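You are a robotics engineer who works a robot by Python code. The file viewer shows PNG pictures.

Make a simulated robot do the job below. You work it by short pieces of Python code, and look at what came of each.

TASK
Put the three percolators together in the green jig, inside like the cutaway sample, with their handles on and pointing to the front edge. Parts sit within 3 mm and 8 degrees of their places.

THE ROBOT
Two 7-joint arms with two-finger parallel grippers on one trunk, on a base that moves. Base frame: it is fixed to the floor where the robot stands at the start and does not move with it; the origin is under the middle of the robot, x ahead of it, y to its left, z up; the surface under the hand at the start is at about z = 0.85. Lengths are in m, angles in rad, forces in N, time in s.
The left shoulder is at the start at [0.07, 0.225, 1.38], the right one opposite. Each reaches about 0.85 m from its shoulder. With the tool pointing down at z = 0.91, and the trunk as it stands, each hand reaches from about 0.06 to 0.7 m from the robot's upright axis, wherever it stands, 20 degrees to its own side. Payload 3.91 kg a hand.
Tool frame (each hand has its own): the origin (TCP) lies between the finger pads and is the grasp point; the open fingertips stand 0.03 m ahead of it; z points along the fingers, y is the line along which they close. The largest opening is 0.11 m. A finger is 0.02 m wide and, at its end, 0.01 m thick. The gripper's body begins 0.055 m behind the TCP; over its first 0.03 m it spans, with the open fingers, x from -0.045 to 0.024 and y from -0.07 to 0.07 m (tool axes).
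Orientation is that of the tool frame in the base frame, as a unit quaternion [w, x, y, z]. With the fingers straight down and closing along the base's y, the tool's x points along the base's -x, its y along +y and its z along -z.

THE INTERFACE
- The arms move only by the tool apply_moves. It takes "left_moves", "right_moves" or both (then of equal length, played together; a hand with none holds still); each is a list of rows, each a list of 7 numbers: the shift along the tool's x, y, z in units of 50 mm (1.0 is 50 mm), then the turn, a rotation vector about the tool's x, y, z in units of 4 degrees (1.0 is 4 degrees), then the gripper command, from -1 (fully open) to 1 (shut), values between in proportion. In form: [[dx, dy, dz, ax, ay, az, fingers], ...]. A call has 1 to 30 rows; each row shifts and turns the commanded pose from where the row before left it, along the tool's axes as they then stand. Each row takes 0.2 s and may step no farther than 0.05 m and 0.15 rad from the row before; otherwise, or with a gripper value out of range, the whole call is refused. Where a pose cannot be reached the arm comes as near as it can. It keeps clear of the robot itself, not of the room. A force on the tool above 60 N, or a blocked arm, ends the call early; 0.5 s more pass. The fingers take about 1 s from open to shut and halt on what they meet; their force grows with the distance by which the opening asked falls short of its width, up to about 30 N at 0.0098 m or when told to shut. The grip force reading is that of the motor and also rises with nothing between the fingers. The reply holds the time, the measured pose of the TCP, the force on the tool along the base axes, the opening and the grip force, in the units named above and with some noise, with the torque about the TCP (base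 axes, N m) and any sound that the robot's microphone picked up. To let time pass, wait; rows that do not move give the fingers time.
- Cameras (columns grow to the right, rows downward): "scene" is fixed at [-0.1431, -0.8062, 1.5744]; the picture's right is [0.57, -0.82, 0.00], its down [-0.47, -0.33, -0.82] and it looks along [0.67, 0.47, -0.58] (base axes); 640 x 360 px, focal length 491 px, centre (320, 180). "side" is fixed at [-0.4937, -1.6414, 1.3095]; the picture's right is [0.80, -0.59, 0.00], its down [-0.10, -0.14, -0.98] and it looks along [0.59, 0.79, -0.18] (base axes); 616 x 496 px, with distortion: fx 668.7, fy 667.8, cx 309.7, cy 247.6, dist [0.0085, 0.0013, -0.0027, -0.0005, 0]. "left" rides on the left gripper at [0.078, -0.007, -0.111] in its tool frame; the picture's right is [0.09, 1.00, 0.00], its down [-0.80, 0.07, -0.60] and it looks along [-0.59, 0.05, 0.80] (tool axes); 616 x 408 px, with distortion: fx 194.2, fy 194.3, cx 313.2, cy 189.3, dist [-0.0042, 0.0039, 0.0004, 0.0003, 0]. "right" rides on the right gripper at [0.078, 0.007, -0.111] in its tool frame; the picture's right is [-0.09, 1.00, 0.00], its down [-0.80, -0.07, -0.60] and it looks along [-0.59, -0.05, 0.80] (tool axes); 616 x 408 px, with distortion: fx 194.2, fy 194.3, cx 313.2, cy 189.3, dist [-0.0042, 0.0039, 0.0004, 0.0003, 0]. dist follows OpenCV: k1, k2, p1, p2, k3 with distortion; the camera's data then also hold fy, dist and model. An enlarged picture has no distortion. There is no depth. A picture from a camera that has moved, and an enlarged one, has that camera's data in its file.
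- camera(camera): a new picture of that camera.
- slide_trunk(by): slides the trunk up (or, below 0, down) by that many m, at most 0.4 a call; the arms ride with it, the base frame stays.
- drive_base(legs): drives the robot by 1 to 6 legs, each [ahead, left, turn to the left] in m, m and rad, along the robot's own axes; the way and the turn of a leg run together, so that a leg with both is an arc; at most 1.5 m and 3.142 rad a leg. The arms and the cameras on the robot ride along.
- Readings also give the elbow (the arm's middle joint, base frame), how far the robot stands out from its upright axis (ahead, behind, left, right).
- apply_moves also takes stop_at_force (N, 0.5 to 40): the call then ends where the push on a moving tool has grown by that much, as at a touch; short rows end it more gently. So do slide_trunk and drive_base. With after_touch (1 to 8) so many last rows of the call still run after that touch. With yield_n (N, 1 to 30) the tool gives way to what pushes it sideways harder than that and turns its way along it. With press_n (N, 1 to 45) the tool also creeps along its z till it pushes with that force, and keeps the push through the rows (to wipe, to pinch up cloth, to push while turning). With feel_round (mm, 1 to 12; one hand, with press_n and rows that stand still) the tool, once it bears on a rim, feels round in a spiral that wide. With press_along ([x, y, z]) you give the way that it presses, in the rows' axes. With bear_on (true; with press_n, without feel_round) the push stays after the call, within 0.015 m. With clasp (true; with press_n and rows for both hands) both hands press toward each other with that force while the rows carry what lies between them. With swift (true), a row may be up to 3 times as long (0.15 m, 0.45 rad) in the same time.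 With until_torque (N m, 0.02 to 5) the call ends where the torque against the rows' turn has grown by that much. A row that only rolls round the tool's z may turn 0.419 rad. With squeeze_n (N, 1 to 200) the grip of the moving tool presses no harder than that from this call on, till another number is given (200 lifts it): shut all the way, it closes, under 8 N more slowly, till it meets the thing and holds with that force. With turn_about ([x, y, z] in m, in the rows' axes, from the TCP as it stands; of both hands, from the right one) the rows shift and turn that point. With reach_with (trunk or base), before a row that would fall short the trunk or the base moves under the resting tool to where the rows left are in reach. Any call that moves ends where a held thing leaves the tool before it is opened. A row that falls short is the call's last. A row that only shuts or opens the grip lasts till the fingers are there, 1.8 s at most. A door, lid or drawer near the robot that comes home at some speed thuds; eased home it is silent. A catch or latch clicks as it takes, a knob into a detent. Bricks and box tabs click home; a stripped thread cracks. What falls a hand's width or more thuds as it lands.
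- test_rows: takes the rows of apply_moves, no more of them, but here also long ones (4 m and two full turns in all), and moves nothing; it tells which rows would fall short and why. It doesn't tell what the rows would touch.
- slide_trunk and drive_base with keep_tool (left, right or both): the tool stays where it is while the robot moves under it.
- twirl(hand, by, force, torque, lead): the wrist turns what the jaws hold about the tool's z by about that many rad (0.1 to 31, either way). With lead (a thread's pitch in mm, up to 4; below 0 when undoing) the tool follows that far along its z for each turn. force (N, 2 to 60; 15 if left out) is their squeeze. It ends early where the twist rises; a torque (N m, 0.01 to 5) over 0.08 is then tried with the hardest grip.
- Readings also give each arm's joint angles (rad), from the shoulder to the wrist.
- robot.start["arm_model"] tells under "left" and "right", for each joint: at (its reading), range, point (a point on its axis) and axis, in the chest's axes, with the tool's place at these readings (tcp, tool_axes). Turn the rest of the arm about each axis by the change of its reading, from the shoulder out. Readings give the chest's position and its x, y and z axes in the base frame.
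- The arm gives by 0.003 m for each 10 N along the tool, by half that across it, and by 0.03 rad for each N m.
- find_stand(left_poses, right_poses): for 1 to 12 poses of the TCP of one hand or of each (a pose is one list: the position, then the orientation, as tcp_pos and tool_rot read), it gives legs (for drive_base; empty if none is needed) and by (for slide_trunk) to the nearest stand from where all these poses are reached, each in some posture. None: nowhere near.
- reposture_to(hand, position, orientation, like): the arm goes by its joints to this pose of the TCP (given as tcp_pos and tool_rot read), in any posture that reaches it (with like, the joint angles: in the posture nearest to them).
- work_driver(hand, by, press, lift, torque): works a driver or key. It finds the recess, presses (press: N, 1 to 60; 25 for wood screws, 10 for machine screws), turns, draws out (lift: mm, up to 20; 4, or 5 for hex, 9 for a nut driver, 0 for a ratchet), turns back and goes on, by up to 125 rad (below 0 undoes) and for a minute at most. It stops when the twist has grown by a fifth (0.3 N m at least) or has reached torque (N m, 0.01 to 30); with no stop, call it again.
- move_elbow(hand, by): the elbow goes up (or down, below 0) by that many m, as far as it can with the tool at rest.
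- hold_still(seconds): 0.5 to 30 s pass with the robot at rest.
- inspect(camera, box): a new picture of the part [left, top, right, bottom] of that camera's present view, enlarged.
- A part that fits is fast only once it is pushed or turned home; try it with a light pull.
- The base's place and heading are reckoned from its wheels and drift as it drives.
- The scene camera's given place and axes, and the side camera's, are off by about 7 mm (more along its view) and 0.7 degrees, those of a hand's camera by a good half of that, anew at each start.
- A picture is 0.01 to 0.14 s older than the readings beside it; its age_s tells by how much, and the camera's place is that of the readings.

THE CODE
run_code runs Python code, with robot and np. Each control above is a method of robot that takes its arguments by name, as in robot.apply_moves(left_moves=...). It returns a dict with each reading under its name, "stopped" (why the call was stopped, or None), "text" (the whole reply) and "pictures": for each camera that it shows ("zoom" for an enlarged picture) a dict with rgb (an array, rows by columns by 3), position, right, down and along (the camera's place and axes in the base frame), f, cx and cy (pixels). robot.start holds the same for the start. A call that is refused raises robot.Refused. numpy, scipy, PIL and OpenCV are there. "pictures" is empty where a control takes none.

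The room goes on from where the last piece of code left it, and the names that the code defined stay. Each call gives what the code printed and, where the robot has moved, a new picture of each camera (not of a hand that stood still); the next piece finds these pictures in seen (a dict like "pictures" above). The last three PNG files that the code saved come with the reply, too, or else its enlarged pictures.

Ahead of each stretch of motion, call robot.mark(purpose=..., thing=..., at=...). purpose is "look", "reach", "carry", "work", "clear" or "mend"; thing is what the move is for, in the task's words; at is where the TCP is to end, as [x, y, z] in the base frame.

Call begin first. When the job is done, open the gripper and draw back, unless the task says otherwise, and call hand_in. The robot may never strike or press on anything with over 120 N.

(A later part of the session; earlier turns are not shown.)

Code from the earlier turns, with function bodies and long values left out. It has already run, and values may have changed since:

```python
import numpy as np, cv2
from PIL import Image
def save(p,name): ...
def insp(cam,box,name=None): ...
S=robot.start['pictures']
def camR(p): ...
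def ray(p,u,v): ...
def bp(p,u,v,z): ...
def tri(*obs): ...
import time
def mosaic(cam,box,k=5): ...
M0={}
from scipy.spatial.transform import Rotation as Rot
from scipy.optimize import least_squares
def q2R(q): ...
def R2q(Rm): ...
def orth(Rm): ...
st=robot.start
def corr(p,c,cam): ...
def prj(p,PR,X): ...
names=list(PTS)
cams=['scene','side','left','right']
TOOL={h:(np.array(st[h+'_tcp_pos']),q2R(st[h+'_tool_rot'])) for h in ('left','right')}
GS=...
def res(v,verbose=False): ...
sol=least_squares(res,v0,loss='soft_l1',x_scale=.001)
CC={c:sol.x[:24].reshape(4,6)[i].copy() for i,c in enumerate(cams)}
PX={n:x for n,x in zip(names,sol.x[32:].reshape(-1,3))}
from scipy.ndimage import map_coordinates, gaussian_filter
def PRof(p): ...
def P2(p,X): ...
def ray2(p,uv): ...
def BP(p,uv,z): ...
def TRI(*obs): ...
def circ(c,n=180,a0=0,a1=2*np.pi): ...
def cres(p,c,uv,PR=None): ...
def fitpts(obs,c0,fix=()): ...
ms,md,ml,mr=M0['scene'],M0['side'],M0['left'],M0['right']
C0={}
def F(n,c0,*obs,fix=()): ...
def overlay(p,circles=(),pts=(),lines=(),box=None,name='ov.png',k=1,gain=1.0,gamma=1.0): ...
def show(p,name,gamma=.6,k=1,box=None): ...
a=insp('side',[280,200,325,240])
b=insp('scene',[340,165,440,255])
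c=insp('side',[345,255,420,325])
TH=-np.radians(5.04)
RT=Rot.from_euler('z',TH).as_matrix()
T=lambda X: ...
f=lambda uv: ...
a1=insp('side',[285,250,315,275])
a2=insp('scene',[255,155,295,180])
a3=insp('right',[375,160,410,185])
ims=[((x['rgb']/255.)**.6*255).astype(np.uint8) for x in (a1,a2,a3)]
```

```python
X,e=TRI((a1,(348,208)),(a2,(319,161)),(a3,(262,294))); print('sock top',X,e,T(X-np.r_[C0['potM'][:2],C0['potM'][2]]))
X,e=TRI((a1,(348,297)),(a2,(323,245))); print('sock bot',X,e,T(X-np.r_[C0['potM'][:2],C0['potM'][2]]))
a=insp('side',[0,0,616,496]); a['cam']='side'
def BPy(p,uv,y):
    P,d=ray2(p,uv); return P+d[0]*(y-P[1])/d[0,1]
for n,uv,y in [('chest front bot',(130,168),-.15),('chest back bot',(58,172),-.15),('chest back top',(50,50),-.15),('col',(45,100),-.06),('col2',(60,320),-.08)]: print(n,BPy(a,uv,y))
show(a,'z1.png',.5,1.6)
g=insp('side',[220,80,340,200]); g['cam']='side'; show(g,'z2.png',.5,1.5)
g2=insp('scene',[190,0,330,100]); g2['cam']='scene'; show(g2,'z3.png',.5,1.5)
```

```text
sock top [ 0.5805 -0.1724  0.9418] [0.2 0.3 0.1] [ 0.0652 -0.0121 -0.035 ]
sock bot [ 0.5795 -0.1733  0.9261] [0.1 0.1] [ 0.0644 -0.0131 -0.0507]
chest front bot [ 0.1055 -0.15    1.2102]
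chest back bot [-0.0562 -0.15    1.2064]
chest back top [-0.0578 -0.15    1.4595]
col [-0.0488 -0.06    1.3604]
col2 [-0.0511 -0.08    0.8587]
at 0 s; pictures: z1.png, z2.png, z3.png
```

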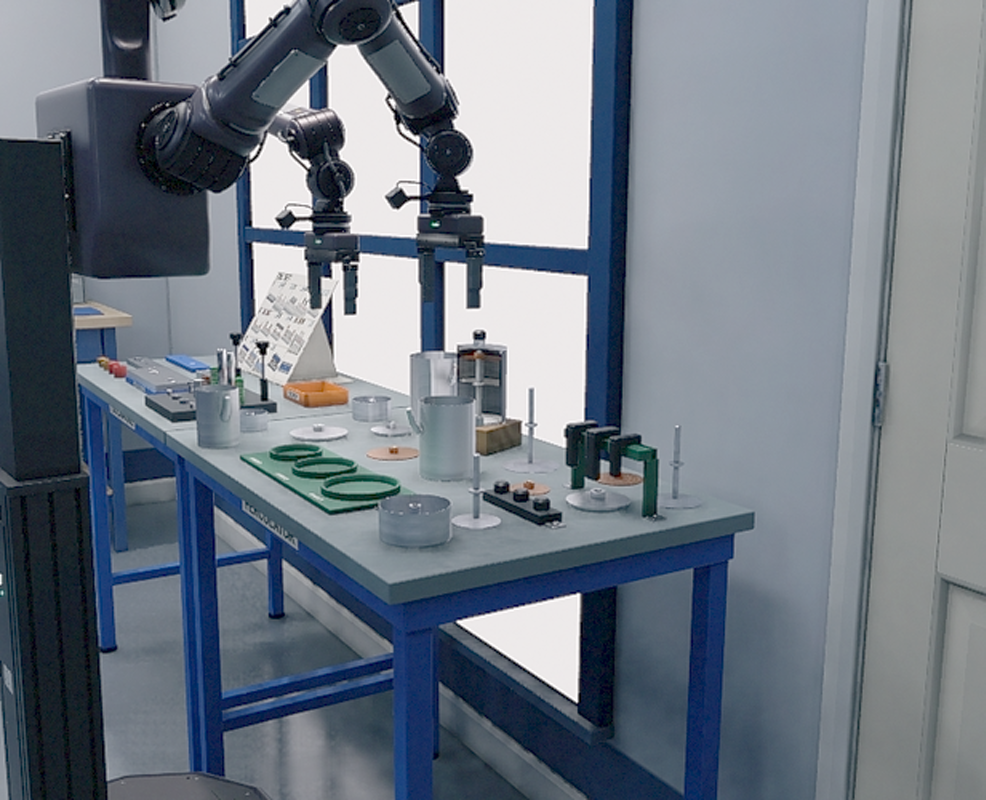

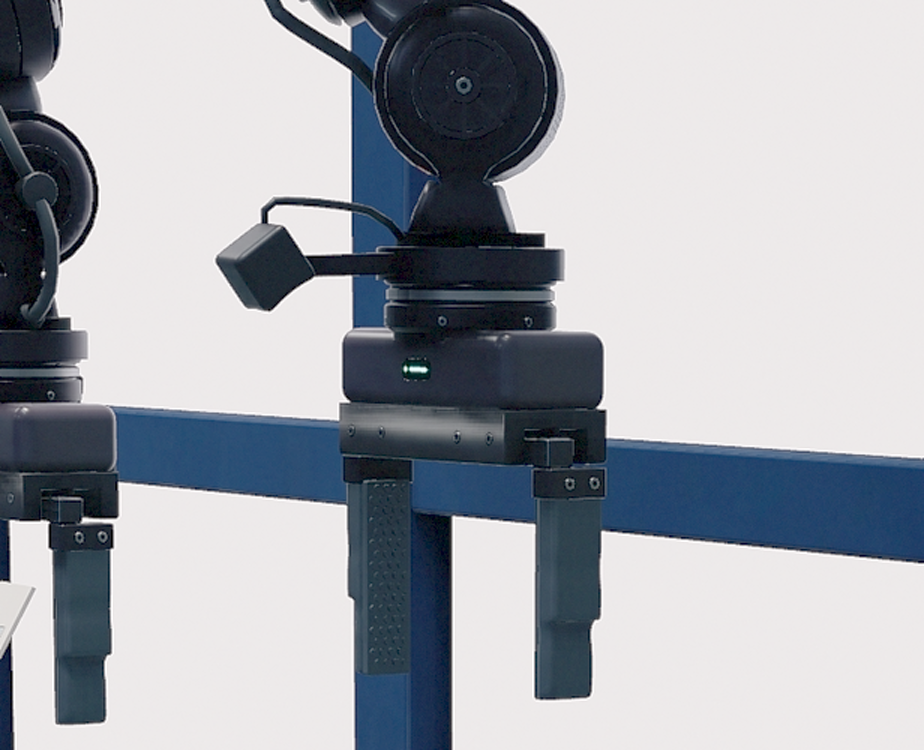

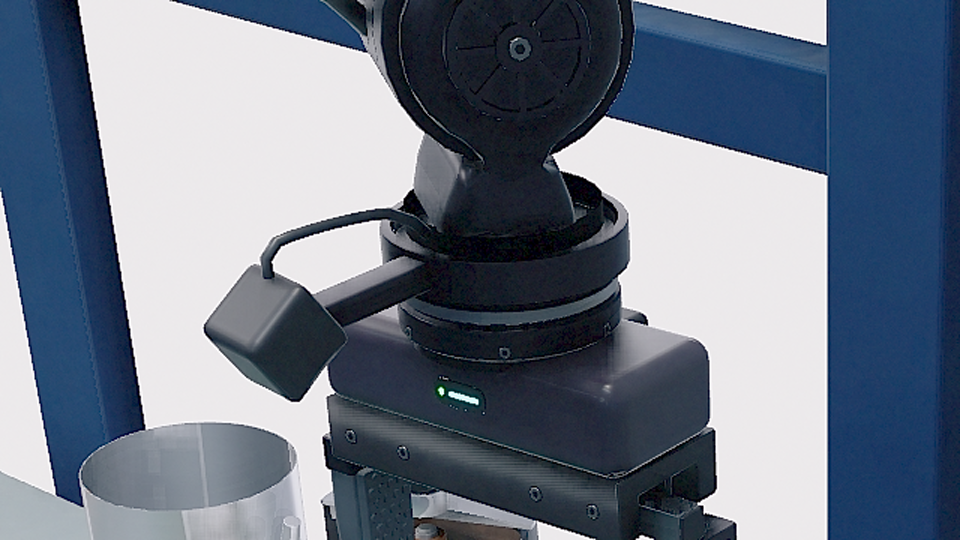

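```python
AM=robot.start['arm_model']
def toolR(yaw,tilt=0):
    # yaw in deg (0: camera towards -x); tilt deg: fingers lean towards the side opposite the camera
    return Rot.from_euler('z',yaw,degrees=True).as_matrix()@Rot.from_euler('y',-tilt,degrees=True).as_matrix()@np.diag([-1.,1,-1])
def pose(p,yaw,tilt=0): return list(map(float,p))+list(map(float,R2q(toolR(yaw,tilt))))
def FK(h,q,full=False):
    m=AM[h]; Rm=np.eye(3); t=np.zeros(3); pts=[];axs=[]
    for i in range(7):
        a_=np.array(m['axis'][i]);a_/=np.linalg.norm(a_); p=np.array(m['point'][i])
        pts.append(Rm@p+t); axs.append(Rm@a_)
        Ri=Rot.from_rotvec(a_*(q[i]-m['at'][i])).as_matrix()
        t=t+Rm@(p-Ri@p); Rm=Rm@Ri
    P=Rm@np.array(m['tcp'])+t; Rt=Rm@orth(np.array(m['tool_axes']).T)
    return (P,Rt,np.array(pts),np.array(axs)) if full else (P,Rt)
for h in AM:
    print(h,FK(h,AM[h]['at'])[1]); P,Rt,pts,axs=FK(h,np.zeros(7),True); print(P,Rt,pts,axs,sep='\n')
Lp=[pose([.675,.2,1.0],265),pose([.66,.345,.9],270),pose([.351,.085,1.08],270),pose([.327,-.19,1.1],300),pose([.29,.29,.95],85)]
Rp=[pose([.713,-.5,.98],90),pose([.74,-.3475,.88],90),pose([.6,-.495,.97],-5),pose([.25,-.183,.97],-5),pose([.27,-.04,.95],-5),pose([.29,.09,.93],-5),pose([.351,.085,1.05],90),pose([.284,-.416,.9],90)]
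print(robot.find_stand(left_poses=Lp,right_poses=Rp)['text'])
print(robot.find_stand(left_poses=Lp)['text'])
print(robot.find_stand(right_poses=Rp[2:])['text'])
print(robot.find_stand(right_poses=Rp[:2])['text'])
```

```text
left [[-1.      0.0001  0.0064]
 [ 0.      1.     -0.0021]
 [-0.0064 -0.0021 -1.    ]]
[ 0.068   0.2259 -0.8499]
[[-1.     -0.      0.0035]
 [-0.      1.     -0.0015]
 [-0.0035 -0.0015 -1.    ]]
[[ 0.0649  0.1571  0.0002]
 [ 0.0649  0.2271  0.0001]
 [ 0.0652  0.227  -0.09  ]
 [ 0.086   0.2267 -0.2998]
 [ 0.067   0.2263 -0.5848]
 [ 0.0673  0.2262 -0.6599]
 [ 0.0675  0.2262 -0.7149]]
[[ 0.     -1.      0.0015]
 [ 1.      0.      0.0036]
 [-0.0036  0.0014  1.    ]
 [ 0.     -1.      0.0014]
 [ 1.     -0.      0.0035]
 [-0.0001 -1.      0.0015]
 [-0.0035  0.0015  1.    ]]
right [[-1.      0.      0.0064]
 [-0.      1.     -0.0017]
 [-0.0064 -0.0017 -1.    ]]
[ 0.0681 -0.2241 -0.8493]
[[-1.     -0.0001  0.0036]
 [-0.0001  1.     -0.0015]
 [-0.0036 -0.0015 -1.    ]]
[[ 0.0649 -0.1529  0.0007]
 [ 0.0649 -0.2229  0.0008]
 [ 0.0653 -0.223  -0.0893]
 [ 0.086  -0.2233 -0.2991]
 [ 0.0671 -0.2238 -0.5843]
 [ 0.0673 -0.2239 -0.6593]
 [ 0.0676 -0.2239 -0.7143]]
[[ 0.     -1.      0.0015]
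 [-1.      0.     -0.0037]
 [ 0.0038 -0.0016 -1.    ]
 [ 0.0001 -1.      0.0016]
 [-1.     -0.0001 -0.0037]
 [ 0.0001 -1.      0.0014]
 [ 0.0036 -0.0015 -1.    ]]
legs: None
by: None
legs: [[0.075, 0.15, 0.0], [0.0, 0.0, -0.524]]
by: 0.0
legs: [[0.075, 0.075, 0.0], [0.0, 0.0, 0.524]]
by: 0.0
legs: [[0.225, 0.0, 0.0]]
by: -0.1
at 0 s; pictures: scene, side
```

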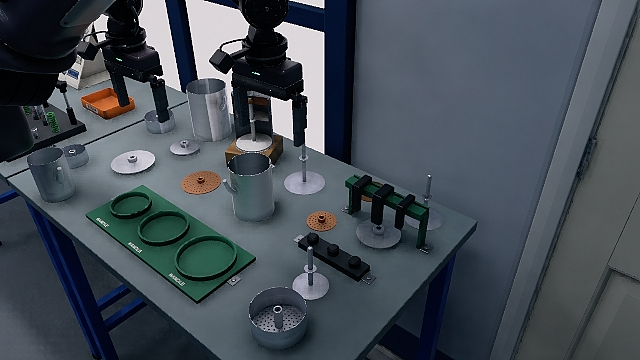

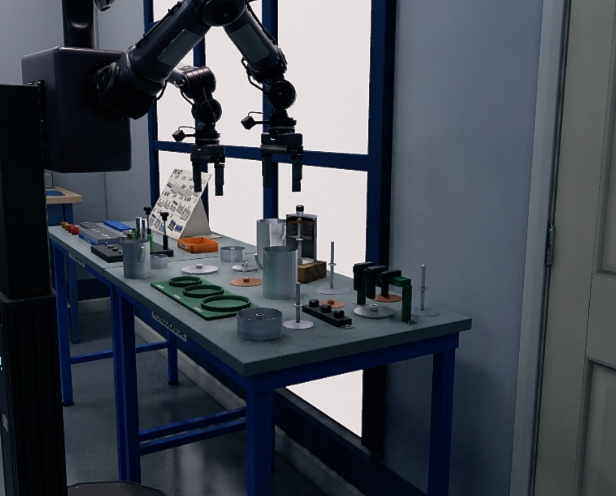

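```python
def _rod(a,t):
    K=np.array([[0,-a[2],a[1]],[a[2],0,-a[0]],[-a[1],a[0],0]]); return np.eye(3)+np.sin(t)*K+(1-np.cos(t))*K@K
_A={h:np.array([np.array(a)/np.linalg.norm(a) for a in AM[h]['axis']]) for h in AM}; _P={h:np.array(AM[h]['point']) for h in AM}
_T={h:orth(np.array(AM[h]['tool_axes']).T) for h in AM}
LO={h:np.array(AM[h]['range'])[:,0] for h in AM}; HI={h:np.array(AM[h]['range'])[:,1] for h in AM}
def FK(h,q,full=False):
    m=AM[h]; Rm=np.eye(3); t=np.zeros(3); pts=np.zeros((7,3));axs=np.zeros((7,3))
    for i in range(7):
        p=_P[h][i]; pts[i]=Rm@p+t; axs[i]=Rm@_A[h][i]
        Ri=_rod(_A[h][i],q[i]-m['at'][i]); t=t+Rm@(p-Ri@p); Rm=Rm@Ri
    P=Rm@np.array(m['tcp'])+t; Rt=Rm@_T[h]
    return (P,Rt,pts,axs) if full else (P,Rt)
def IK(h,P,Rt,q0,it=60,mar=.03,center=0.02):
    q=np.array(q0,float); lo,hi=LO[h]+mar,HI[h]-mar
    for k in range(it):
        p,r,pts,axs=FK(h,q,True)
        e=np.r_[P-p,.3*cv2.Rodrigues(Rt@r.T)[0].ravel()]
        if np.abs(e).max()<2e-4 and k>3: break
        J=np.r_[np.cross(axs,p-pts).T,.3*axs.T]
        w=np.ones(7)
        for _ in range(3):
            Jw=J*w; Ji=Jw.T@np.linalg.inv(Jw@Jw.T+4e-4*np.eye(6)); dq=w*(Ji@e)
            bad=((q<=lo+1e-6)&(dq<0))|((q>=hi-1e-6)&(dq>0))
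            if not (bad&(w>0)).any(): break
            w[bad]=0
        dq*=min(1,.4/max(np.abs(dq).max(),1e-9)); q=np.clip(q+dq,lo,hi)
    return q,np.abs(e).max()
def tochest(P,Rt,stand):
    dx,dy,hd,tz=stand; Rz=Rot.from_euler('z',hd).as_matrix()
    return Rz.T@(np.array(P)-[dx,dy,0])-[.005,0,1.3806+tz],Rz.T@Rt
rng=np.random.default_rng(0)
def sols(h,P,Rt,stand,n=14):
    Pc,Rc=tochest(P,Rt,stand); out=[]
    for i in range(n):
        q,e=IK(h,Pc,Rc,rng.uniform(LO[h],HI[h]) if i else AM[h]['at'],it=40)
        if e<1e-3: out.append(q)
    return out
def summ(h,P,yaw,tilt,stand,n=14):
    s=sols(h,P,toolR(yaw,tilt),stand,n)
    if not s: return 'none'
    el=[FK(h,q,True)[2][3,2] for q in s]; mg=[np.minimum(q-LO[h],HI[h]-q).min() for q in s]
    return 'n=%d elbow dz %.2f..%.2f q7 %.1f..%.1f q4min %.2f best margin %.2f'%(len(s),min(el),max(el),min(q[6] for q in s),max(q[6] for q in s),min(q[3] for q in s),max(mg))
t=time.time()
for stand in [(0,0,0,0),(0,0,0,-.15),(.1,-.04,0,-.1)]:
    print(stand)
    for n,h,P,y,tl in [('potL','left',[.675,.2,1.0],265,0),('potL0','left',[.675,.2,1.0],0,0),('baskM','left',[.66,.345,.9],270,0),('lidS','left',[.615,.19,.885],270,0),('ringL','left',[.327,-.19,1.1],300,0),('stemM','right',[.713,-.5,.98],70,0),('stemMt','right',[.713,-.5,.98],-23,30),('spreadM','right',[.74,-.3475,.88],80,0),('spreadMt','right',[.735,-.3475,.88],-10,20),('hS','right',[.6,-.495,.97],-5,0),('hSplace','right',[.29,.09,.93],-5,0),('hMplace','right',[.27,-.04,.95],-5,0),('stemL','right',[.673,-.188,1.0],90,0)]:
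        print('  ',n,summ(h,P,y,tl,stand))
print(time.time()-t)
```

```text
(0, 0, 0, 0)
   potL n=4 elbow dz -0.14..-0.07 q7 -2.5..-0.7 q4min 0.06 best margin 0.44
   potL0 n=4 elbow dz -0.16..-0.07 q7 -0.8..0.9 q4min 0.06 best margin 0.38
   baskM none
   lidS n=7 elbow dz -0.12..-0.07 q7 -0.3..2.8 q4min 0.06 best margin 0.33
   ringL none
   stemM none
   stemMt n=6 elbow dz -0.16..-0.09 q7 -1.0..2.2 q4min 0.09 best margin 0.44
   spreadM none
   spreadMt none
   hS n=6 elbow dz -0.18..-0.07 q7 -1.3..1.9 q4min 0.06 best margin 0.49
   hSplace n=4 elbow dz -0.30..-0.11 q7 -3.0..1.1 q4min 1.57 best margin 0.27
   hMplace n=7 elbow dz -0.29..0.08 q7 -3.0..0.8 q4min 2.02 best margin 0.25
   stemL n=2 elbow dz -0.18..-0.16 q7 -2.0..-1.5 q4min 0.61 best margin 0.36
(0, 0, 0, -0.15)
   potL n=7 elbow dz -0.15..0.04 q7 -2.8..2.7 q4min 0.06 best margin 0.08
   potL0 n=7 elbow dz -0.15..0.04 q7 -2.0..2.1 q4min 0.41 best margin 0.08
   baskM n=8 elbow dz -0.11..0.00 q7 -2.8..2.5 q4min 0.24 best margin 0.25
   lidS n=6 elbow dz -0.04..0.06 q7 0.5..2.3 q4min 0.81 best margin 0.03
   ringL n=2 elbow dz 0.14..0.17 q7 2.3..2.4 q4min 1.36 best margin 0.04
   stemM none
   stemMt n=5 elbow dz -0.16..0.03 q7 -1.1..2.2 q4min 0.68 best margin 0.76
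   spreadM none
   spreadMt n=6 elbow dz -0.16..-0.05 q7 -1.0..1.1 q4min 0.06 best margin 0.60
   hS n=7 elbow dz -0.17..0.01 q7 -1.7..1.5 q4min 0.24 best margin 0.10
   hSplace n=1 elbow dz 0.15..0.15 q7 -2.5..-2.5 q4min 1.94 best margin 0.16
   hMplace none
   stemL n=4 elbow dz -0.15..0.04 q7 -1.8..2.7 q4min 0.34 best margin 0.07
(0.1, -0.04, 0, -0.1)
   potL n=8 elbow dz 0.02..0.12 q7 0.6..2.0 q4min 1.24 best margin 0.08
   potL0 n=3 elbow dz 0.02..0.12 q7 -2.6..2.2 q4min 1.24 best margin 0.04
   baskM n=4 elbow dz -0.23..0.03 q7 -2.7..0.5 q4min 1.01 best margin 0.33
   lidS n=6 elbow dz -0.29..-0.04 q7 -1.9..0.7 q4min 1.38 best margin 0.20
   ringL n=2 elbow dz 0.11..0.11 q7 2.7..2.7 q4min 1.80 best margin 0.03
   stemM n=8 elbow dz -0.14..0.05 q7 -3.0..2.8 q4min 0.06 best margin 0.27
   stemMt n=7 elbow dz -0.25..0.13 q7 -1.5..2.8 q4min 1.30 best margin 0.57
   spreadM n=8 elbow dz -0.20..-0.01 q7 -1.9..2.3 q4min 0.06 best margin 0.43
   spreadMt n=5 elbow dz -0.26..-0.01 q7 -0.9..2.3 q4min 1.12 best margin 0.56
   hS n=6 elbow dz -0.01..0.10 q7 -2.7..2.2 q4min 1.30 best margin 0.20
   hSplace n=1 elbow dz -0.04..-0.04 q7 -2.5..-2.5 q4min 1.81 best margin 0.05
   hMplace n=1 elbow dz 0.15..0.15 q7 -2.1..-2.1 q4min 2.38 best margin 0.13
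   stemL n=2 elbow dz 0.02..0.10 q7 0.8..1.1 q4min 1.22 best margin 0.20
14.311900854110718
at 0 s; pictures: none, as the robot has not moved
```

```python
CUR={h:[np.array(st[h+'_tcp_pos']),q2R(st[h+'_tool_rot'])] for h in ('left','right')}
def rel(P0,R0,P1,R1,g):
    return list(map(float,R0.T@(np.array(P1)-P0)/.05))+list(map(float,Rot.from_matrix(R0.T@R1).as_rotvec()/np.radians(4)))+[float(g)]
def testway(h,way,off=(0,0,0)):
    P,Rm=CUR[h]; rows=[]
    for w in way:
        P1=np.array(w[0])-off; R1=toolR(*w[1:]); rows.append(rel(P,Rm,P1,R1,-1)); P,Rm=P1,R1
    t=time.time()
    try: r=robot.test_rows(**{h+'_moves':rows}); print(r['text'],'(%.1fs)'%(time.time()-t))
    except robot.Refused as e: print('refused',e); return
    return r
r=testway('right',[([.517,-.155,1.05],-7),([.517,-.155,.975],-7),([.517,-.155,1.02],-7),([.43,-.1,1.03],85),([.339,-.045,1.02],175),([.339,-.045,.985],175),([.339,-.045,1.05],175),([.396,-.407,1.05],90),([.396,-.407,.95],90),([.396,-.407,1.15],90),([.351,.085,1.1],120),([.351,.085,.96],120)])
print(r.keys())
r=testway('left',[([.29,.29,1.05],85),([.29,.29,.955],85),([.29,.29,1.0],85),([.351,.085,1.0],175),([.351,.085,.96],175),([.351,.085,1.05],175),([.69,.23,1.08],220),([.69,.23,.99],220),([.69,.23,1.05],220),([.5,.1,1.18],265),([.29,-.225,1.18],310),([.29,-.225,1.0],310)])
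r=testway('right',[([.6,-.495,1.05],-5),([.6,-.495,.965],-5),([.6,-.495,1.05],-5),([.4,-.2,1.1],-5),([.27,.09,1.05],-5),([.27,.09,.94],-5),([.27,.09,1.05],-5),([.25,-.04,1.05],-5),([.25,-.04,.96],-5),([.25,-.04,1.06],-5),([.23,-.18,1.06],-5),([.23,-.18,.98],-5)])
```

```text
right hand would fall short: row 1, 2, 3, 4, 5, 6, 7, 8, 11, 12 (row 1: joint 1, 2 at its end (1 is at the shoulder); short by 0.05 m and 0.017 rad; the last pose is in reach with the trunk moved by -0.5 m; with reach_with the robot looks for a place from which the rows are in reach) (1.3s)
dict_keys(['stopped', 'text', 'right hand would fall short', 'pictures'])
left hand would fall short: row 7, 8, 9, 11, 12 (row 7: joint 3 at its end (1 is at the shoulder); short by 0.011 m and 0.017 rad; no clear posture reaches the last pose from here; it does with the base -0.071 m ahead and -0.071 to the left; it does with the tool turned by [-0.262, 0.017, 0.0] rad about the base axes; with reach_with the robot looks for a place from which the rows are in reach) (2.3s)
right hand would fall short: row 1, 2, 3, 5, 6, 7, 8, 9, 10, 11, 12 (row 1: joint 1, 2 at its end (1 is at the shoulder); short by 0.033 m and 0.017 rad; another posture of the arm reaches the last pose; with reach_with the robot looks for a place from which the rows are in reach) (0.7s)
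at 0 s; pictures: scene, side
```

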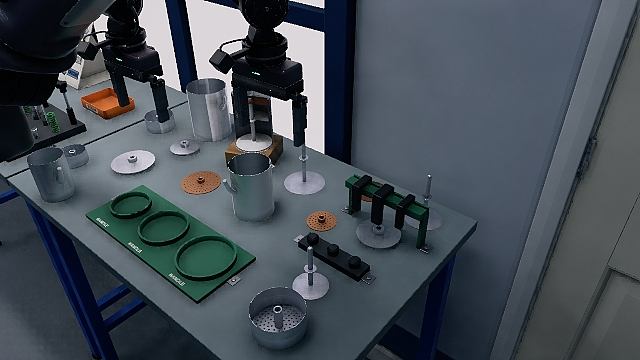

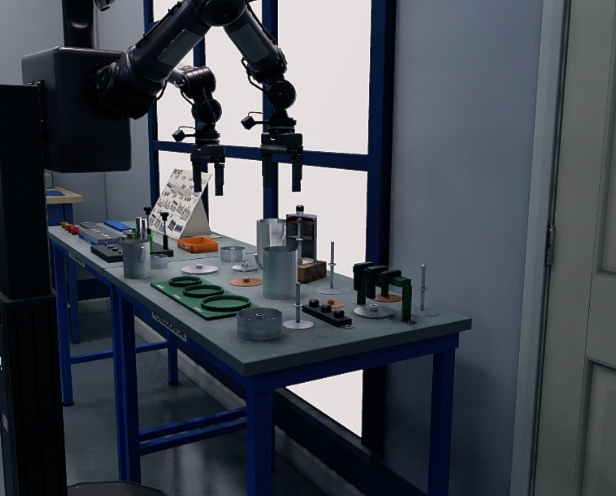

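```python
def rodv(a,t):
    K=np.array([[0,-a[2],a[1]],[a[2],0,-a[0]],[-a[1],a[0],0]],np.float32)
    return np.eye(3,dtype=np.float32)+np.sin(t)[:,None,None]*K+(1-np.cos(t))[:,None,None]*(K@K)
def boxd(p):
    lo=np.array([-.06,-.15,-.175]);hi=np.array([.115,.15,.08]); return np.linalg.norm(np.maximum(np.maximum(lo-p,p-hi),0),axis=-1)
def sample(n):
    # left arm, idealised; right is its mirror
    q=rng.uniform(LO['left'][:4],HI['left'][:4],(n,4)).astype(np.float32)
    R3=rodv([0,-1,0],q[:,0])@rodv([1,0,0],q[:,1])@rodv([0,0,1],q[:,2])
    Sh=np.array([.065,.225,0],np.float32); E=Sh+R3@np.array([.02,0,-.3],np.float32)
    R4=R3@rodv([0,-1,0],q[:,3]); W5=E+R4@np.array([-.02,0,-.285],np.float32)
    d=-R4[:,2,:]  # down in forearm frame = (sin q6, sin q5 cos q6, -cos q5 cos q6)
    sg=np.where(d[:,2]<0,1,-1); q5=np.arctan2(d[:,1]*sg,-d[:,2]*sg); q6=np.arctan2(d[:,0],sg*np.hypot(d[:,1],d[:,2]))
    R5=R4@rodv([1,0,0],q5); W6=W5+R5@np.array([0,0,-.075],np.float32)
    R6=R5@rodv([0,-1,0],q6); y0=np.arctan2(R6[:,1,0],R6[:,0,0])
    Q=np.c_[q,q5,q6]; mg=np.minimum(Q-LO['left'][:6],HI['left'][:6]-Q).min(1)
    P=W6-[0,0,.19]
    cl=np.min([boxd(E)-.055,boxd(.4*Sh+.6*E)-.05,boxd(.5*E+.5*W5)-.05,boxd(.25*E+.75*W5)-.05,boxd(W5)-.05,boxd(W6)-.05,boxd(W6-[0,0,.1])-.07],0)
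    ok=(mg>0)&(cl>0)&(P[:,0]>.05)&(P[:,2]<0)&(P[:,2]>-.62)
    return np.c_[P,Q,y0,mg,cl,E][ok].astype(np.float32)
t=time.time(); SM=np.concatenate([sample(500000) for i in range(16)]); print(SM.shape,time.time()-t)
G=.02
def vmap(sel,val):
    idx=np.round((SM[sel,:3]-[0,-.6,-.64])/G).astype(int); V=np.zeros((45,80,35),np.float32)
    np.maximum.at(V,tuple(idx.T),val[sel]); return V
out=(SM[:,5]<-.5)&(np.abs(SM[:,8])<1.35)&(SM[:,4]<1.9)
Vout=vmap(out,SM[:,10]); Vall=vmap(SM[:,10]>0,SM[:,10])
import matplotlib; matplotlib.use('Agg'); import matplotlib.pyplot as plt
fig,ax=plt.subplots(2,5,figsize=(18,9))
for j,z in enumerate([-.52,-.44,-.36,-.28,-.2]):
    k=int(round((z+.64)/G))
    for i,V in enumerate((Vout,Vall)):
        ax[i,j].imshow(np.where(V[:,:,k]>0,V[:,:,k],np.nan).T,origin='lower',extent=[-.01,.89,-.61,.99],vmin=0,vmax=.5); ax[i,j].set_title('z=%.2f'%(z+1.38)); ax[i,j].grid()
plt.tight_layout(); plt.savefig('ws.png',dpi=80)
```

```text
(1656941, 15) 27.394782066345215
Traceback (most recent call last):
  File "code19", line 29, in <module>
    import matplotlib; matplotlib.use('Agg'); import matplotlib.pyplot as plt
    ^^^^^^^^^^^^^^^^^
ModuleNotFoundError: No module named 'matplotlib'
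at 0 s; pictures: none, as the robot has not moved
```

```python
def plotV(Vs,zs,name):
    rows=[]
    for V in Vs:
        r=[]
        for z in zs:
            k=int(round((z+.64)/G)); A=V[:40,15:70,k].T[::-1]
            im=cv2.applyColorMap(np.clip(A/.5*255,0,255).astype(np.uint8),cv2.COLORMAP_VIRIDIS)[...,::-1].copy(); im[A==0]=255
            im=cv2.resize(im,None,fx=8,fy=8,interpolation=cv2.INTER_NEAREST)
            for x in range(8): cv2.line(im,(x*40+4,0),(x*40+4,440),(150,150,150),1); cv2.putText(im,'.%d'%x,(x*40+4,435),0,.35,(0,0,0))
            for y in range(-3,8): v=int((69-(y*5+30))*8+4); cv2.line(im,(0,v),(320,v),(150,150,150),1); cv2.putText(im,'%.1f'%(y/10),(0,v),0,.35,(0,0,0))
            cv2.putText(im,'z=%.2f'%(z+1.38),(200,15),0,.5,(255,0,0)); r.append(im)
        rows.append(np.hstack(r))
    Image.fromarray(np.vstack(rows)).save(name)
plotV((Vout,Vall),[-.52,-.44,-.36,-.28,-.2],'ws.png')
```

```text
at 0 s; pictures: ws.png
```

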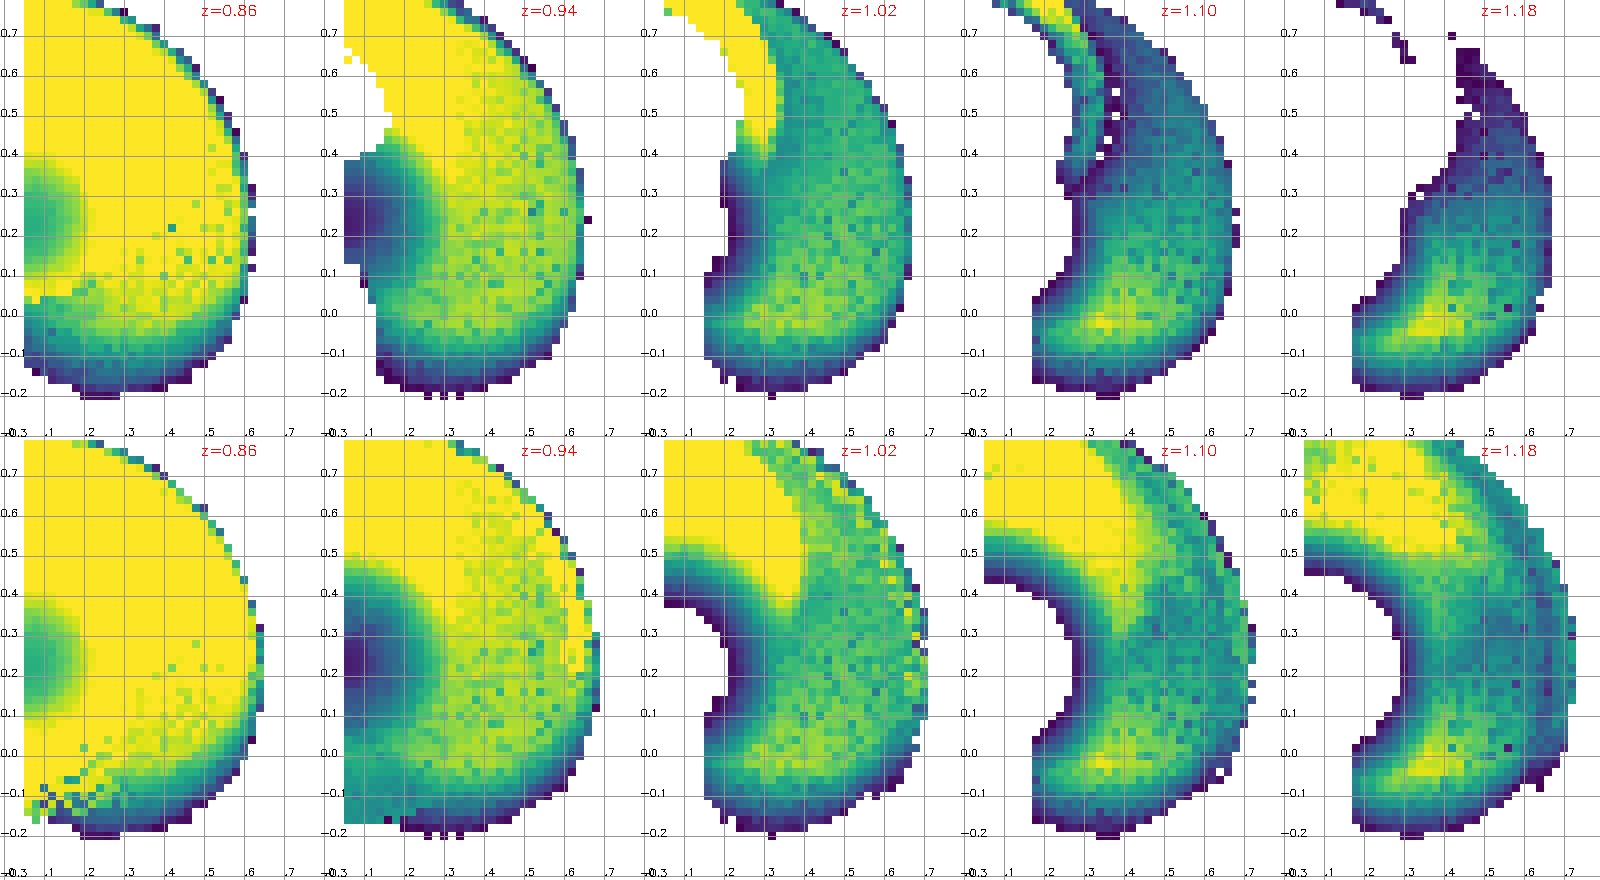

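```python
from scipy import ndimage as ndi
Fm=ndi.binary_closing(np.pad(Vout>.08,2,mode='edge'),iterations=1)[2:-2,2:-2,2:-2]
SD=(ndi.distance_transform_edt(Fm)-.5)*Fm*G-(ndi.distance_transform_edt(~Fm)-.5)*(~Fm)*G
def marg(items,stand,tzs):
    dx,dy,hd=stand; c,s=np.cos(hd),np.sin(hd)
    P=np.array([i[2] for i in items])-[dx,dy,0]; x=c*P[:,0]+s*P[:,1]-.005; y=(-s*P[:,0]+c*P[:,1])*np.array([1 if i[1]=='L' else -1 for i in items])
    return np.array([map_coordinates(SD,[x/G,(y+.6)/G,(P[:,2]-1.3806-tz+.64)/G],order=1,mode='nearest') for tz in tzs])
J=dict(
potL=[('potL pick','L',(.672,.199,.99)),('potL put','L',(.322,-.246,1.03))],
potM=[('potM pick','R',(.517,-.155,.98)),('potM put','R',(.339,-.045,1.02))],
potS=[('potS pick','L',(.291,.292,.99)),('potS put','L',(.351,.085,1.0))],
stemL=[('stemL pick','R',(.673,-.188,.99)),('stemL put','R',(.327,-.19,1.165))],
stemM=[('stemM pick','R',(.713,-.5,.975)),('stemM put','R',(.339,-.045,1.125))],
stemS=[('stemS pick','R',(.396,-.407,.955)),('stemS put','R',(.351,.085,1.09))],
baskL=[('baskL pick','R',(.284,-.416,.93)),('baskL put','R',(.327,-.19,1.08))],
baskM=[('baskM pick','L',(.661,.345,.895)),('baskM put','L',(.339,-.045,1.055))],
baskS=[('baskS pick','L',(.4,.389,.89)),('baskS put','L',(.351,.085,1.03))],
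spreadL=[('sprL pick','L',(.523,.031,.88)),('sprL put','L',(.327,-.19,1.06))],
spreadM=[('sprM pick','R',(.74,-.3475,.88)),('sprM put','R',(.339,-.045,1.04))],
spreadS=[('sprS pick','R',(.571,-.312,.88)),('sprS put','R',(.351,.085,1.02))],
lidL=[('lidL pick','L',(.481,.247,.887)),('lidL put','L',(.327,-.19,1.07))],
lidS=[('lidS pick','L',(.614,.189,.887)),('lidS put','L',(.351,.085,1.03))],
hL=[('hL pick','R',(.59,-.44,.97)),('hL put','R',(.226,-.181,1.02))],
hM=[('hM pick','R',(.595,-.385,.97)),('hM put','R',(.246,-.037,1.0))],
hS=[('hS pick','R',(.585,-.495,.97)),('hS put','R',(.266,.093,.98))],
knobS=[('kS pick','R',(.489,-.345,.895)),('kS put','R',(.351,.085,1.04))],
knobL=[('kL pick','R',(.479,-.455,.895)),('kL put','R',(.327,-.19,1.08))])
def best(keys,tzs,heads=np.radians(np.arange(-30,31,5)),percommon=False):
    items=[i for k in keys for i in J[k]]; res_=[]
    for hd in heads:
        for dx in np.arange(-.06,.22,.01):
            for dy in np.arange(-.26,.12,.02):
                m=marg(items,(dx,dy,hd),tzs); sc_=m.min(1).max() if percommon else m.max(0).min()
                res_.append((sc_,dx,dy,hd))
    res_.sort(reverse=True); r0=res_[0]; m=marg(items,r0[1:],tzs)
    print(keys,[np.round(r,2).tolist() for r in res_[:3]])
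    print('   ',[(i[0],round(float(m[:,j].max()),3),tzs[m[:,j].argmax()]) for j,i in enumerate(items) if m[:,j].max()<r0[0]+.015])
Bk=['potL','potM','stemL','stemM','baskL','baskM','spreadL','spreadM','lidL']
Ak=['potS','stemS','baskS','spreadS','lidS','hL','hM','hS','knobS','knobL']
for tzs in ([0],[-.1,-.05,0,.05]):
    print(tzs); best(Bk,tzs); best(Bk,tzs,[0]); best(Ak,tzs); best(Ak,tzs,[0])
best(Bk+Ak,[-.1,-.05,0,.05])
```

```text
[0]
['potL', 'potM', 'stemL', 'stemM', 'baskL', 'baskM', 'spreadL', 'spreadM', 'lidL'] [[-0.0, 0.11, -0.18, 0.09], [-0.01, 0.1, -0.16, 0.0], [-0.01, 0.09, -0.16, 0.09]]
    [('stemL put', -0.0, 0), ('baskM pick', 0.0, 0), ('baskM put', -0.004, 0)]
['potL', 'potM', 'stemL', 'stemM', 'baskL', 'baskM', 'spreadL', 'spreadM', 'lidL'] [[-0.01, 0.1, -0.16, 0.0], [-0.01, 0.11, -0.16, 0.0], [-0.01, 0.1, -0.18, 0.0]]
    [('stemL put', 0.001, 0), ('baskM put', -0.005, 0), ('sprM pick', -0.005, 0)]
['potS', 'stemS', 'baskS', 'spreadS', 'lidS', 'hL', 'hM', 'hS', 'knobS', 'knobL'] [[0.01, 0.01, -0.04, -0.09], [0.01, 0.0, -0.0, -0.09], [0.01, -0.01, -0.06, 0.0]]
    [('stemS put', 0.012, 0), ('sprS put', 0.012, 0), ('hL put', 0.01, 0), ('hS put', 0.01, 0), ('kS put', 0.014, 0)]
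['potS', 'stemS', 'baskS', 'spreadS', 'lidS', 'hL', 'hM', 'hS', 'knobS', 'knobL'] [[0.01, -0.01, -0.06, 0.0], [0.0, -0.02, -0.06, 0.0], [0.0, -0.02, -0.04, 0.0]]
    [('stemS put', 0.011, 0), ('sprS put', 0.008, 0), ('lidS pick', 0.012, 0), ('hL put', 0.014, 0), ('hS put', 0.005, 0), ('kS put', 0.017, 0)]
[-0.1, -0.05, 0, 0.05]
['potL', 'potM', 'stemL', 'stemM', 'baskL', 'baskM', 'spreadL', 'spreadM', 'lidL'] [[0.02, 0.11, -0.2, 0.09], [0.02, 0.1, -0.18, 0.0], [0.01, 0.1, -0.16, 0.0]]
    [('potM put', 0.018, 0.05), ('stemL put', 0.023, 0.05), ('baskM pick', 0.016, -0.1), ('baskM put', 0.017, 0.05), ('sprM put', 0.021, -0.1)]
['potL', 'potM', 'stemL', 'stemM', 'baskL', 'baskM', 'spreadL', 'spreadM', 'lidL'] [[0.02, 0.1, -0.18, 0.0], [0.01, 0.1, -0.16, 0.0], [0.01, 0.11, -0.18, 0.0]]
    [('potM put', 0.017, 0.05), ('stemL put', 0.027, 0.05), ('baskM pick', 0.024, -0.1), ('baskM put', 0.015, 0.05), ('sprM pick', 0.015, -0.1), ('sprM put', 0.02, -0.1)]
['potS', 'stemS', 'baskS', 'spreadS', 'lidS', 'hL', 'hM', 'hS', 'knobS', 'knobL'] [[0.03, -0.01, -0.02, 0.0], [0.03, 0.0, -0.02, 0.0], [0.03, -0.01, -0.04, 0.0]]
    [('lidS pick', 0.035, -0.1), ('hL pick', 0.039, -0.1), ('hL put', 0.034, 0.05), ('hS pick', 0.029, -0.1)]
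['potS', 'stemS', 'baskS', 'spreadS', 'lidS', 'hL', 'hM', 'hS', 'knobS', 'knobL'] [[0.03, -0.01, -0.02, 0.0], [0.03, 0.0, -0.02, 0.0], [0.03, -0.01, -0.04, 0.0]]
    [('lidS pick', 0.035, -0.1), ('hL pick', 0.039, -0.1), ('hL put', 0.034, 0.05), ('hS pick', 0.029, -0.1)]
['potL', 'potM', 'stemL', 'stemM', 'baskL', 'baskM', 'spreadL', 'spreadM', 'lidL', 'potS', 'stemS', 'baskS', 'spreadS', 'lidS', 'hL', 'hM', 'hS', 'knobS', 'knobL'] [[-0.01, 0.05, -0.1, 0.09], [-0.01, 0.06, -0.08, 0.0], [-0.02, 0.06, -0.1, 0.09]]
    [('potL put', -0.002, -0.1), ('stemL put', -0.007, -0.1), ('sprM pick', -0.01, -0.1), ('hS put', -0.006, 0.05)]
at 0 s; pictures: none, as the robot has not moved
```

```python
def mountR(s): 
    al=np.array([-.5923,s*.0543,.8038]); ri=np.array([s*.0893,.996,0.]); al/=np.linalg.norm(al); ri-=al*(al@ri); ri/=np.linalg.norm(ri)
    return np.array([ri,np.cross(al,ri),al])
MNT={'left':[np.array([.078,-.007,-.111]),mountR(1)],'right':[np.array([.078,.007,-.111]),mountR(-1)]}
def toolfromcam(h,p):
    Rt=orth(camR(p)).T@MNT[h][1]; return np.array(p['position'])-Rt@MNT[h][0],Rt
for h in MNT:
    TOOL[h]=toolfromcam(h,S[h]); print(h,TOOL[h][0],R2q(TOOL[h][1]))
GS[('scene','left')]=[(696,62),(659,49),(578,20),(541,7)]
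sol=least_squares(res,sol.x,loss='soft_l1',x_scale=.001)
print(sol.x[:24].reshape(4,6),sol.x[24:32],sol.cost)
CC={c:sol.x[:24].reshape(4,6)[i].copy() for i,c in enumerate(cams)}
PX.update({n:x for n,x in zip(names,sol.x[32:].reshape(-1,3))})
for n in names: print(n,PX[n],end='; ')
def crop(p,X,w,k,gamma=.7,h=None,**kw):
    u,v=P2(p,X)[0]; h=h or w
    im=overlay(p,box=[u-w,v-h,u+w,v+h],k=k,gamma=gamma,name=None,**kw)
    o=np.zeros((int(2*h*k),int(2*w*k),3),np.uint8); o[:im.shape[0],:im.shape[1]]=im[:o.shape[0],:o.shape[1]]; return o
def sheet(ims,name,ncol):
    h=max(i.shape[0] for i in ims); w=max(i.shape[1] for i in ims); nr=-(-len(ims)//ncol)
    o=np.zeros((nr*h,ncol*w,3),np.uint8)
    for j,i in enumerate(ims): o[j//ncol*h:j//ncol*h+i.shape[0],j%ncol*w:j%ncol*w+i.shape[1]]=i
    Image.fromarray(o).save(name)
sheet([crop(ms,PX[n],40,4) for n in ('lidL','lidM','spreadS','baskL','stemS')]+[crop(ml,PX[n],40,4) for n in ('lidL','lidS','spreadL','baskS','lidM')]+[crop(md,PX[n],40,4) for n in ('lidL','lidM','spreadS','baskL','k3')],'z1.png',5)
```

```text
left [ 0.375  -0.0184  1.1553] [-0.0004  0.0013  1.      0.0007]
right [ 0.4078 -0.3202  1.1909] [-0.0007 -0.0014  1.      0.0002]
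[[ 0.0026 -0.0014 -0.0023  0.0009  0.0023 -0.0026]
 [ 0.0006  0.0002  0.0116  0.0048 -0.0057  0.0074]
 [-0.0022 -0.0052 -0.0007  0.0072  0.011   0.0007]
 [-0.0037  0.001   0.0028  0.0006  0.0057 -0.0027]] [ 0.0222  0.0458  0.0251 -0.0619  0.0094 -0.0094  0.0551  0.0299] 38.187682167242556
spreadL [0.5223 0.0285 0.859 ]; spreadS [ 0.5703 -0.3132  0.859 ]; lidL [0.4796 0.2428 0.8696]; lidS [0.6124 0.1852 0.8696]; lidM [ 0.6018 -0.4444  0.87  ]; baskL [ 0.2851 -0.4173  0.8933]; baskS [0.3987 0.3863 0.879 ]; baskM [0.6593 0.3418 0.8866]; stemS [ 0.3967 -0.4077  0.9489]; stemM [ 0.7142 -0.5006  0.9681]; spoutS [0.2847 0.2243 0.9482]; spoutM [ 0.4449 -0.1476  0.9694]; spoutL [0.7183 0.1109 0.9889]; scrJR [ 0.3198 -0.2742  0.8527]; scrJL [0.3562 0.1478 0.8529]; scrKL [ 0.4923 -0.3096  0.8528]; scrKR [ 0.4766 -0.4938  0.8526]; scrRL [ 0.6407 -0.3381  0.8527]; scrRR [ 0.623  -0.5516  0.8528]; jigFL [0.2718 0.1472 0.8557]; jigBL [0.4245 0.1345 0.8557]; jigBR [ 0.3893 -0.2722  0.8558]; jigFR [ 0.2368 -0.2592  0.8559]; tabBR [ 0.7766 -0.6074  0.8462]; tabFL [0.2487 0.4573 0.8461];
at 0 s; pictures: z1.png
```

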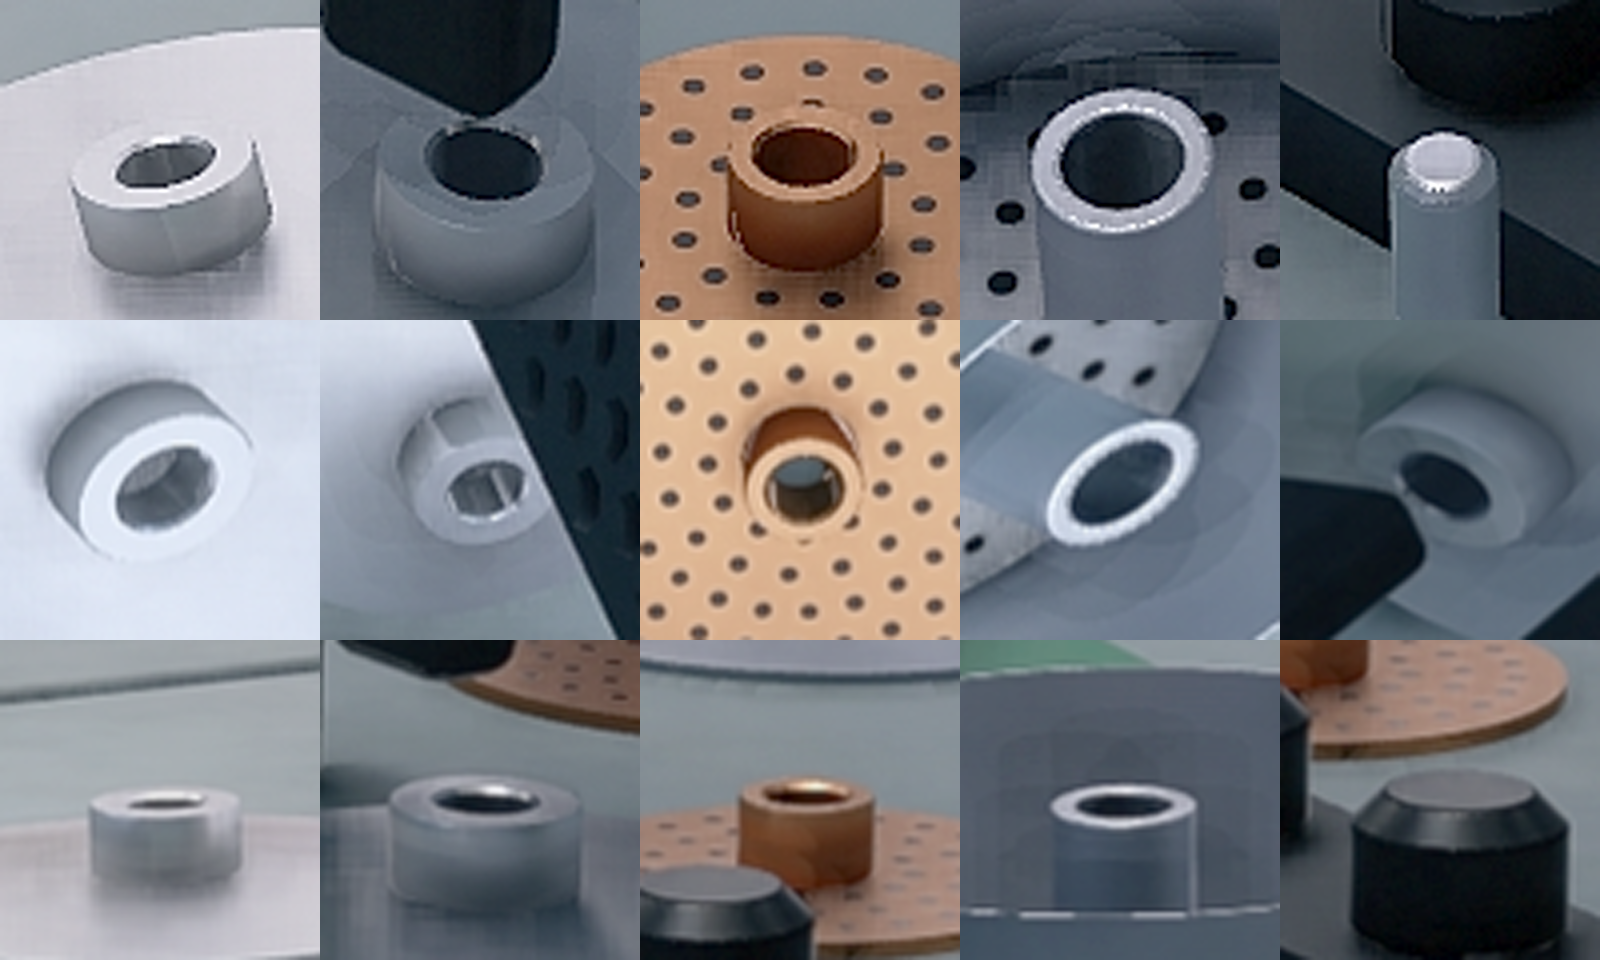

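```python
def gray(p):
    if 'g' not in p: p['g']=cv2.GaussianBlur(((p['rgb']/255.)**.7*255).astype(np.float32),(0,0),.9)
    return p['g']
def edgepts(p,X,w,kind='edge',thr=2.5,closed=True,sign=0):
    uv=P2(p,X); tg=(np.roll(uv,-1,0)-np.roll(uv,1,0)) if closed else np.gradient(uv,axis=0); tg/=np.linalg.norm(tg,axis=1)[:,None]+1e-9
    nm=np.c_[tg[:,1],-tg[:,0]]
    if closed and np.mean(np.sum((uv-uv.mean(0))*nm,1))<0: nm=-nm
    s=np.arange(-w-3,w+3.01,.5); g=gray(p); H,W=g.shape[:2]
    pr=0
    for o in (-1.5,0,1.5):
        q=uv[:,None]+o*tg[:,None]+s[None,:,None]*nm[:,None]
        pr=pr+np.stack([map_coordinates(g[...,c],[q[...,1],q[...,0]],order=1,mode='nearest') for c in range(3)],-1)/3
    if kind=='edge':
        d=(np.roll(pr,-2,1)-np.roll(pr,2,1))/2; r=np.linalg.norm(d,axis=-1)/1.7
        if sign: r=r*(np.sign(d.sum(-1))==sign)
    else: r=(pr-np.maximum(np.roll(pr,-6,1),np.roll(pr,6,1))*.5-(np.roll(pr,-6,1)+np.roll(pr,6,1))*.25).mean(-1)/2
    r[:,:6]=0; r[:,-6:]=0
    pk=(r>=np.roll(r,1,1))&(r>np.roll(r,-1,1))&(r>thr); pk[:,:7]=False; pk[:,-7:]=False
    sc_=np.where(pk,np.sqrt(np.maximum(r,0))*np.exp(-.5*(s/(w*.7))**2),0); j=sc_.argmax(1); i=np.arange(len(j)); j=np.clip(j,1,len(s)-2)
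    a_,b_,c_=r[i,j-1],r[i,j],r[i,j+1]; off=s[j]+.5*np.clip(.5*(a_-c_)/np.minimum(a_-2*b_+c_,-1e-6),-1,1)
    ok=(sc_.max(1)>0)&(uv[:,0]>w+4)&(uv[:,0]<W-w-4)&(uv[:,1]>w+4)&(uv[:,1]<H-w-4)
    return (uv+off[:,None]*nm),ok
def fitc(shots,c0,kind='edge',fix=(),ws=(8,4,2.5),n=120,thr=2.5,sign=0,verbose=True,name=''):
    c=np.array(c0,float); free=[i for i in range(4) if i not in fix]
    for w in ws:
        obs=[]
        for sh in shots:
            p,arc=(sh,None) if isinstance(sh,dict) else sh
            uv,ok=edgepts(p,circ(c,n),w,kind,thr,sign=sign)
            if arc is not None: ok&=((np.arange(n)*360/n-arc[0])%360)<=(arc[1]-arc[0])
            if ok.sum()>3: obs.append((p,uv[ok]))
        def f(v):
            cc=c.copy(); cc[free]=v; return np.concatenate([cres(p,cc,uv) for p,uv in obs])
        s=least_squares(f,c[free],loss='cauchy',f_scale=max(.6,w/4),x_scale=.001); c[free]=s.x
    info=[]
    for p,uv in obs:
        e=cres(p,c,uv); k=np.abs(e)<1.5; info.append('%s %d/%d %.2f'%(p['cam'],k.sum(),len(e),np.sqrt(np.mean(e[k]**2)) if k.any() else 9))
    if verbose: print(name,c,'D=%.1f'%(c[3]*2000),'|'.join(info))
    return c,obs
sh0=np.array([0,-.0025,.001,0])
C1={};OB={}
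vis=dict(potM=[ms,md,mr],potS=[ms,md,ml],potL=[ms,md,mr],baskL=[ms,md,mr,ml],baskS=[ms,md,ml],baskM=[ms,md,mr],stemS=[ms,md,mr,ml],stemL=[ms,md,mr],stemM=[ms,md],spreadL=[ms,md,ml,mr],spreadS=[ms,md,ml,mr],spreadM=[ms,md,mr],lidL=[ms,md,ml,mr],lidS=[ms,md,ml,mr],lidM=[ms,md,ml,mr],ringL_o=[ms,md,ml,mr],ringM_o=[ms,md,ml,mr],ringS_o=[ms,md,ml,mr])
old={c:v.copy() for c,v in CC.items()}
for n in vis:
    c0=C0[n]+[0,-.0019-.0045*C0[n][1],.001,0]
    C1[n],OB[n]=fitc(vis[n],c0,'ridge' if n[:3] in('pot','bas') else 'edge',name=n,ws=(6,3.5,2.5),thr=1.5)
overlay(ms,C1.values(),box=[380,380,1750,1250],name='ov.png',gamma=.7);
```

```text
potM [ 0.5169 -0.1554  0.9769  0.0477] D=95.4 scene 120/120 0.23|side 97/120 0.69|right 83/83 0.22
potS [0.2903 0.2875 0.9563 0.0396] D=79.2 scene 107/119 0.74|side 103/116 0.79|left 120/120 0.16
potL [0.7272 0.1914 0.9958 0.0564] D=112.8 scene 104/119 0.75|side 55/66 0.64|right 102/104 0.54
baskL [ 0.285  -0.4177  0.8957  0.0504] D=100.8 scene 91/114 0.73|side 113/119 0.63|right 73/73 0.39|left 59/59 0.43
baskS [0.3987 0.3861 0.8814 0.0343] D=68.7 scene 88/88 0.69|side 79/79 0.51|left 118/119 0.43
baskM [0.6598 0.3432 0.8882 0.0423] D=84.6 scene 79/87 0.89|side 63/104 0.53|right 120/120 0.49
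stemS [ 0.3962 -0.4086  0.8495  0.036 ] D=72.1 scene 102/105 0.53|side 117/118 0.33|right 118/120 0.36|left 119/119 0.41
stemL [ 0.6717 -0.1901  0.8492  0.052 ] D=103.9 scene 116/116 0.19|side 114/114 0.24|right 118/118 0.22
stemM [ 0.7141 -0.5012  0.8496  0.044 ] D=88.1 scene 80/87 0.45|side 63/66 0.41
spreadL [0.5227 0.0286 0.8494 0.0504] D=100.7 scene 120/120 0.29|side 115/118 0.35|left 120/120 0.26|right 120/120 0.17
spreadS [ 0.5707 -0.3134  0.8498  0.0345] D=68.9 scene 120/120 0.18|side 89/106 0.39|left 119/120 0.36|right 120/120 0.32
spreadM [ 0.7357 -0.3486  0.8497  0.0424] D=84.8 scene 38/45 0.45|side 76/83 0.33|right 65/73 0.36
lidL [0.4801 0.243  0.8558 0.057 ] D=114.0 scene 120/120 0.39|side 118/119 0.30|left 120/120 0.32|right 83/96 0.70
lidS [0.6126 0.1849 0.8561 0.0409] D=81.7 scene 97/104 0.36|side 95/98 0.39|left 76/79 0.63|right 107/113 0.43
lidM [ 0.6021 -0.4445  0.8564  0.0491] D=98.2 scene 82/92 0.30|side 107/110 0.50|left 60/77 0.45|right 101/102 0.35
ringL_o [ 0.3269 -0.1923  0.8693  0.063 ] D=126.0 scene 112/112 0.64|side 104/105 0.71|left 120/120 0.72|right 87/87 0.28
ringM_o [ 0.3395 -0.0479  0.8692  0.0549] D=109.8 scene 105/105 0.70|side 101/108 0.68|left 114/114 0.56|right 87/87 0.28
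ringS_o [0.3508 0.0814 0.8689 0.0469] D=93.8 scene 89/95 0.72|side 98/115 0.73|left 115/115 0.26|right 83/84 0.27
at 0 s; pictures: ov.png
```

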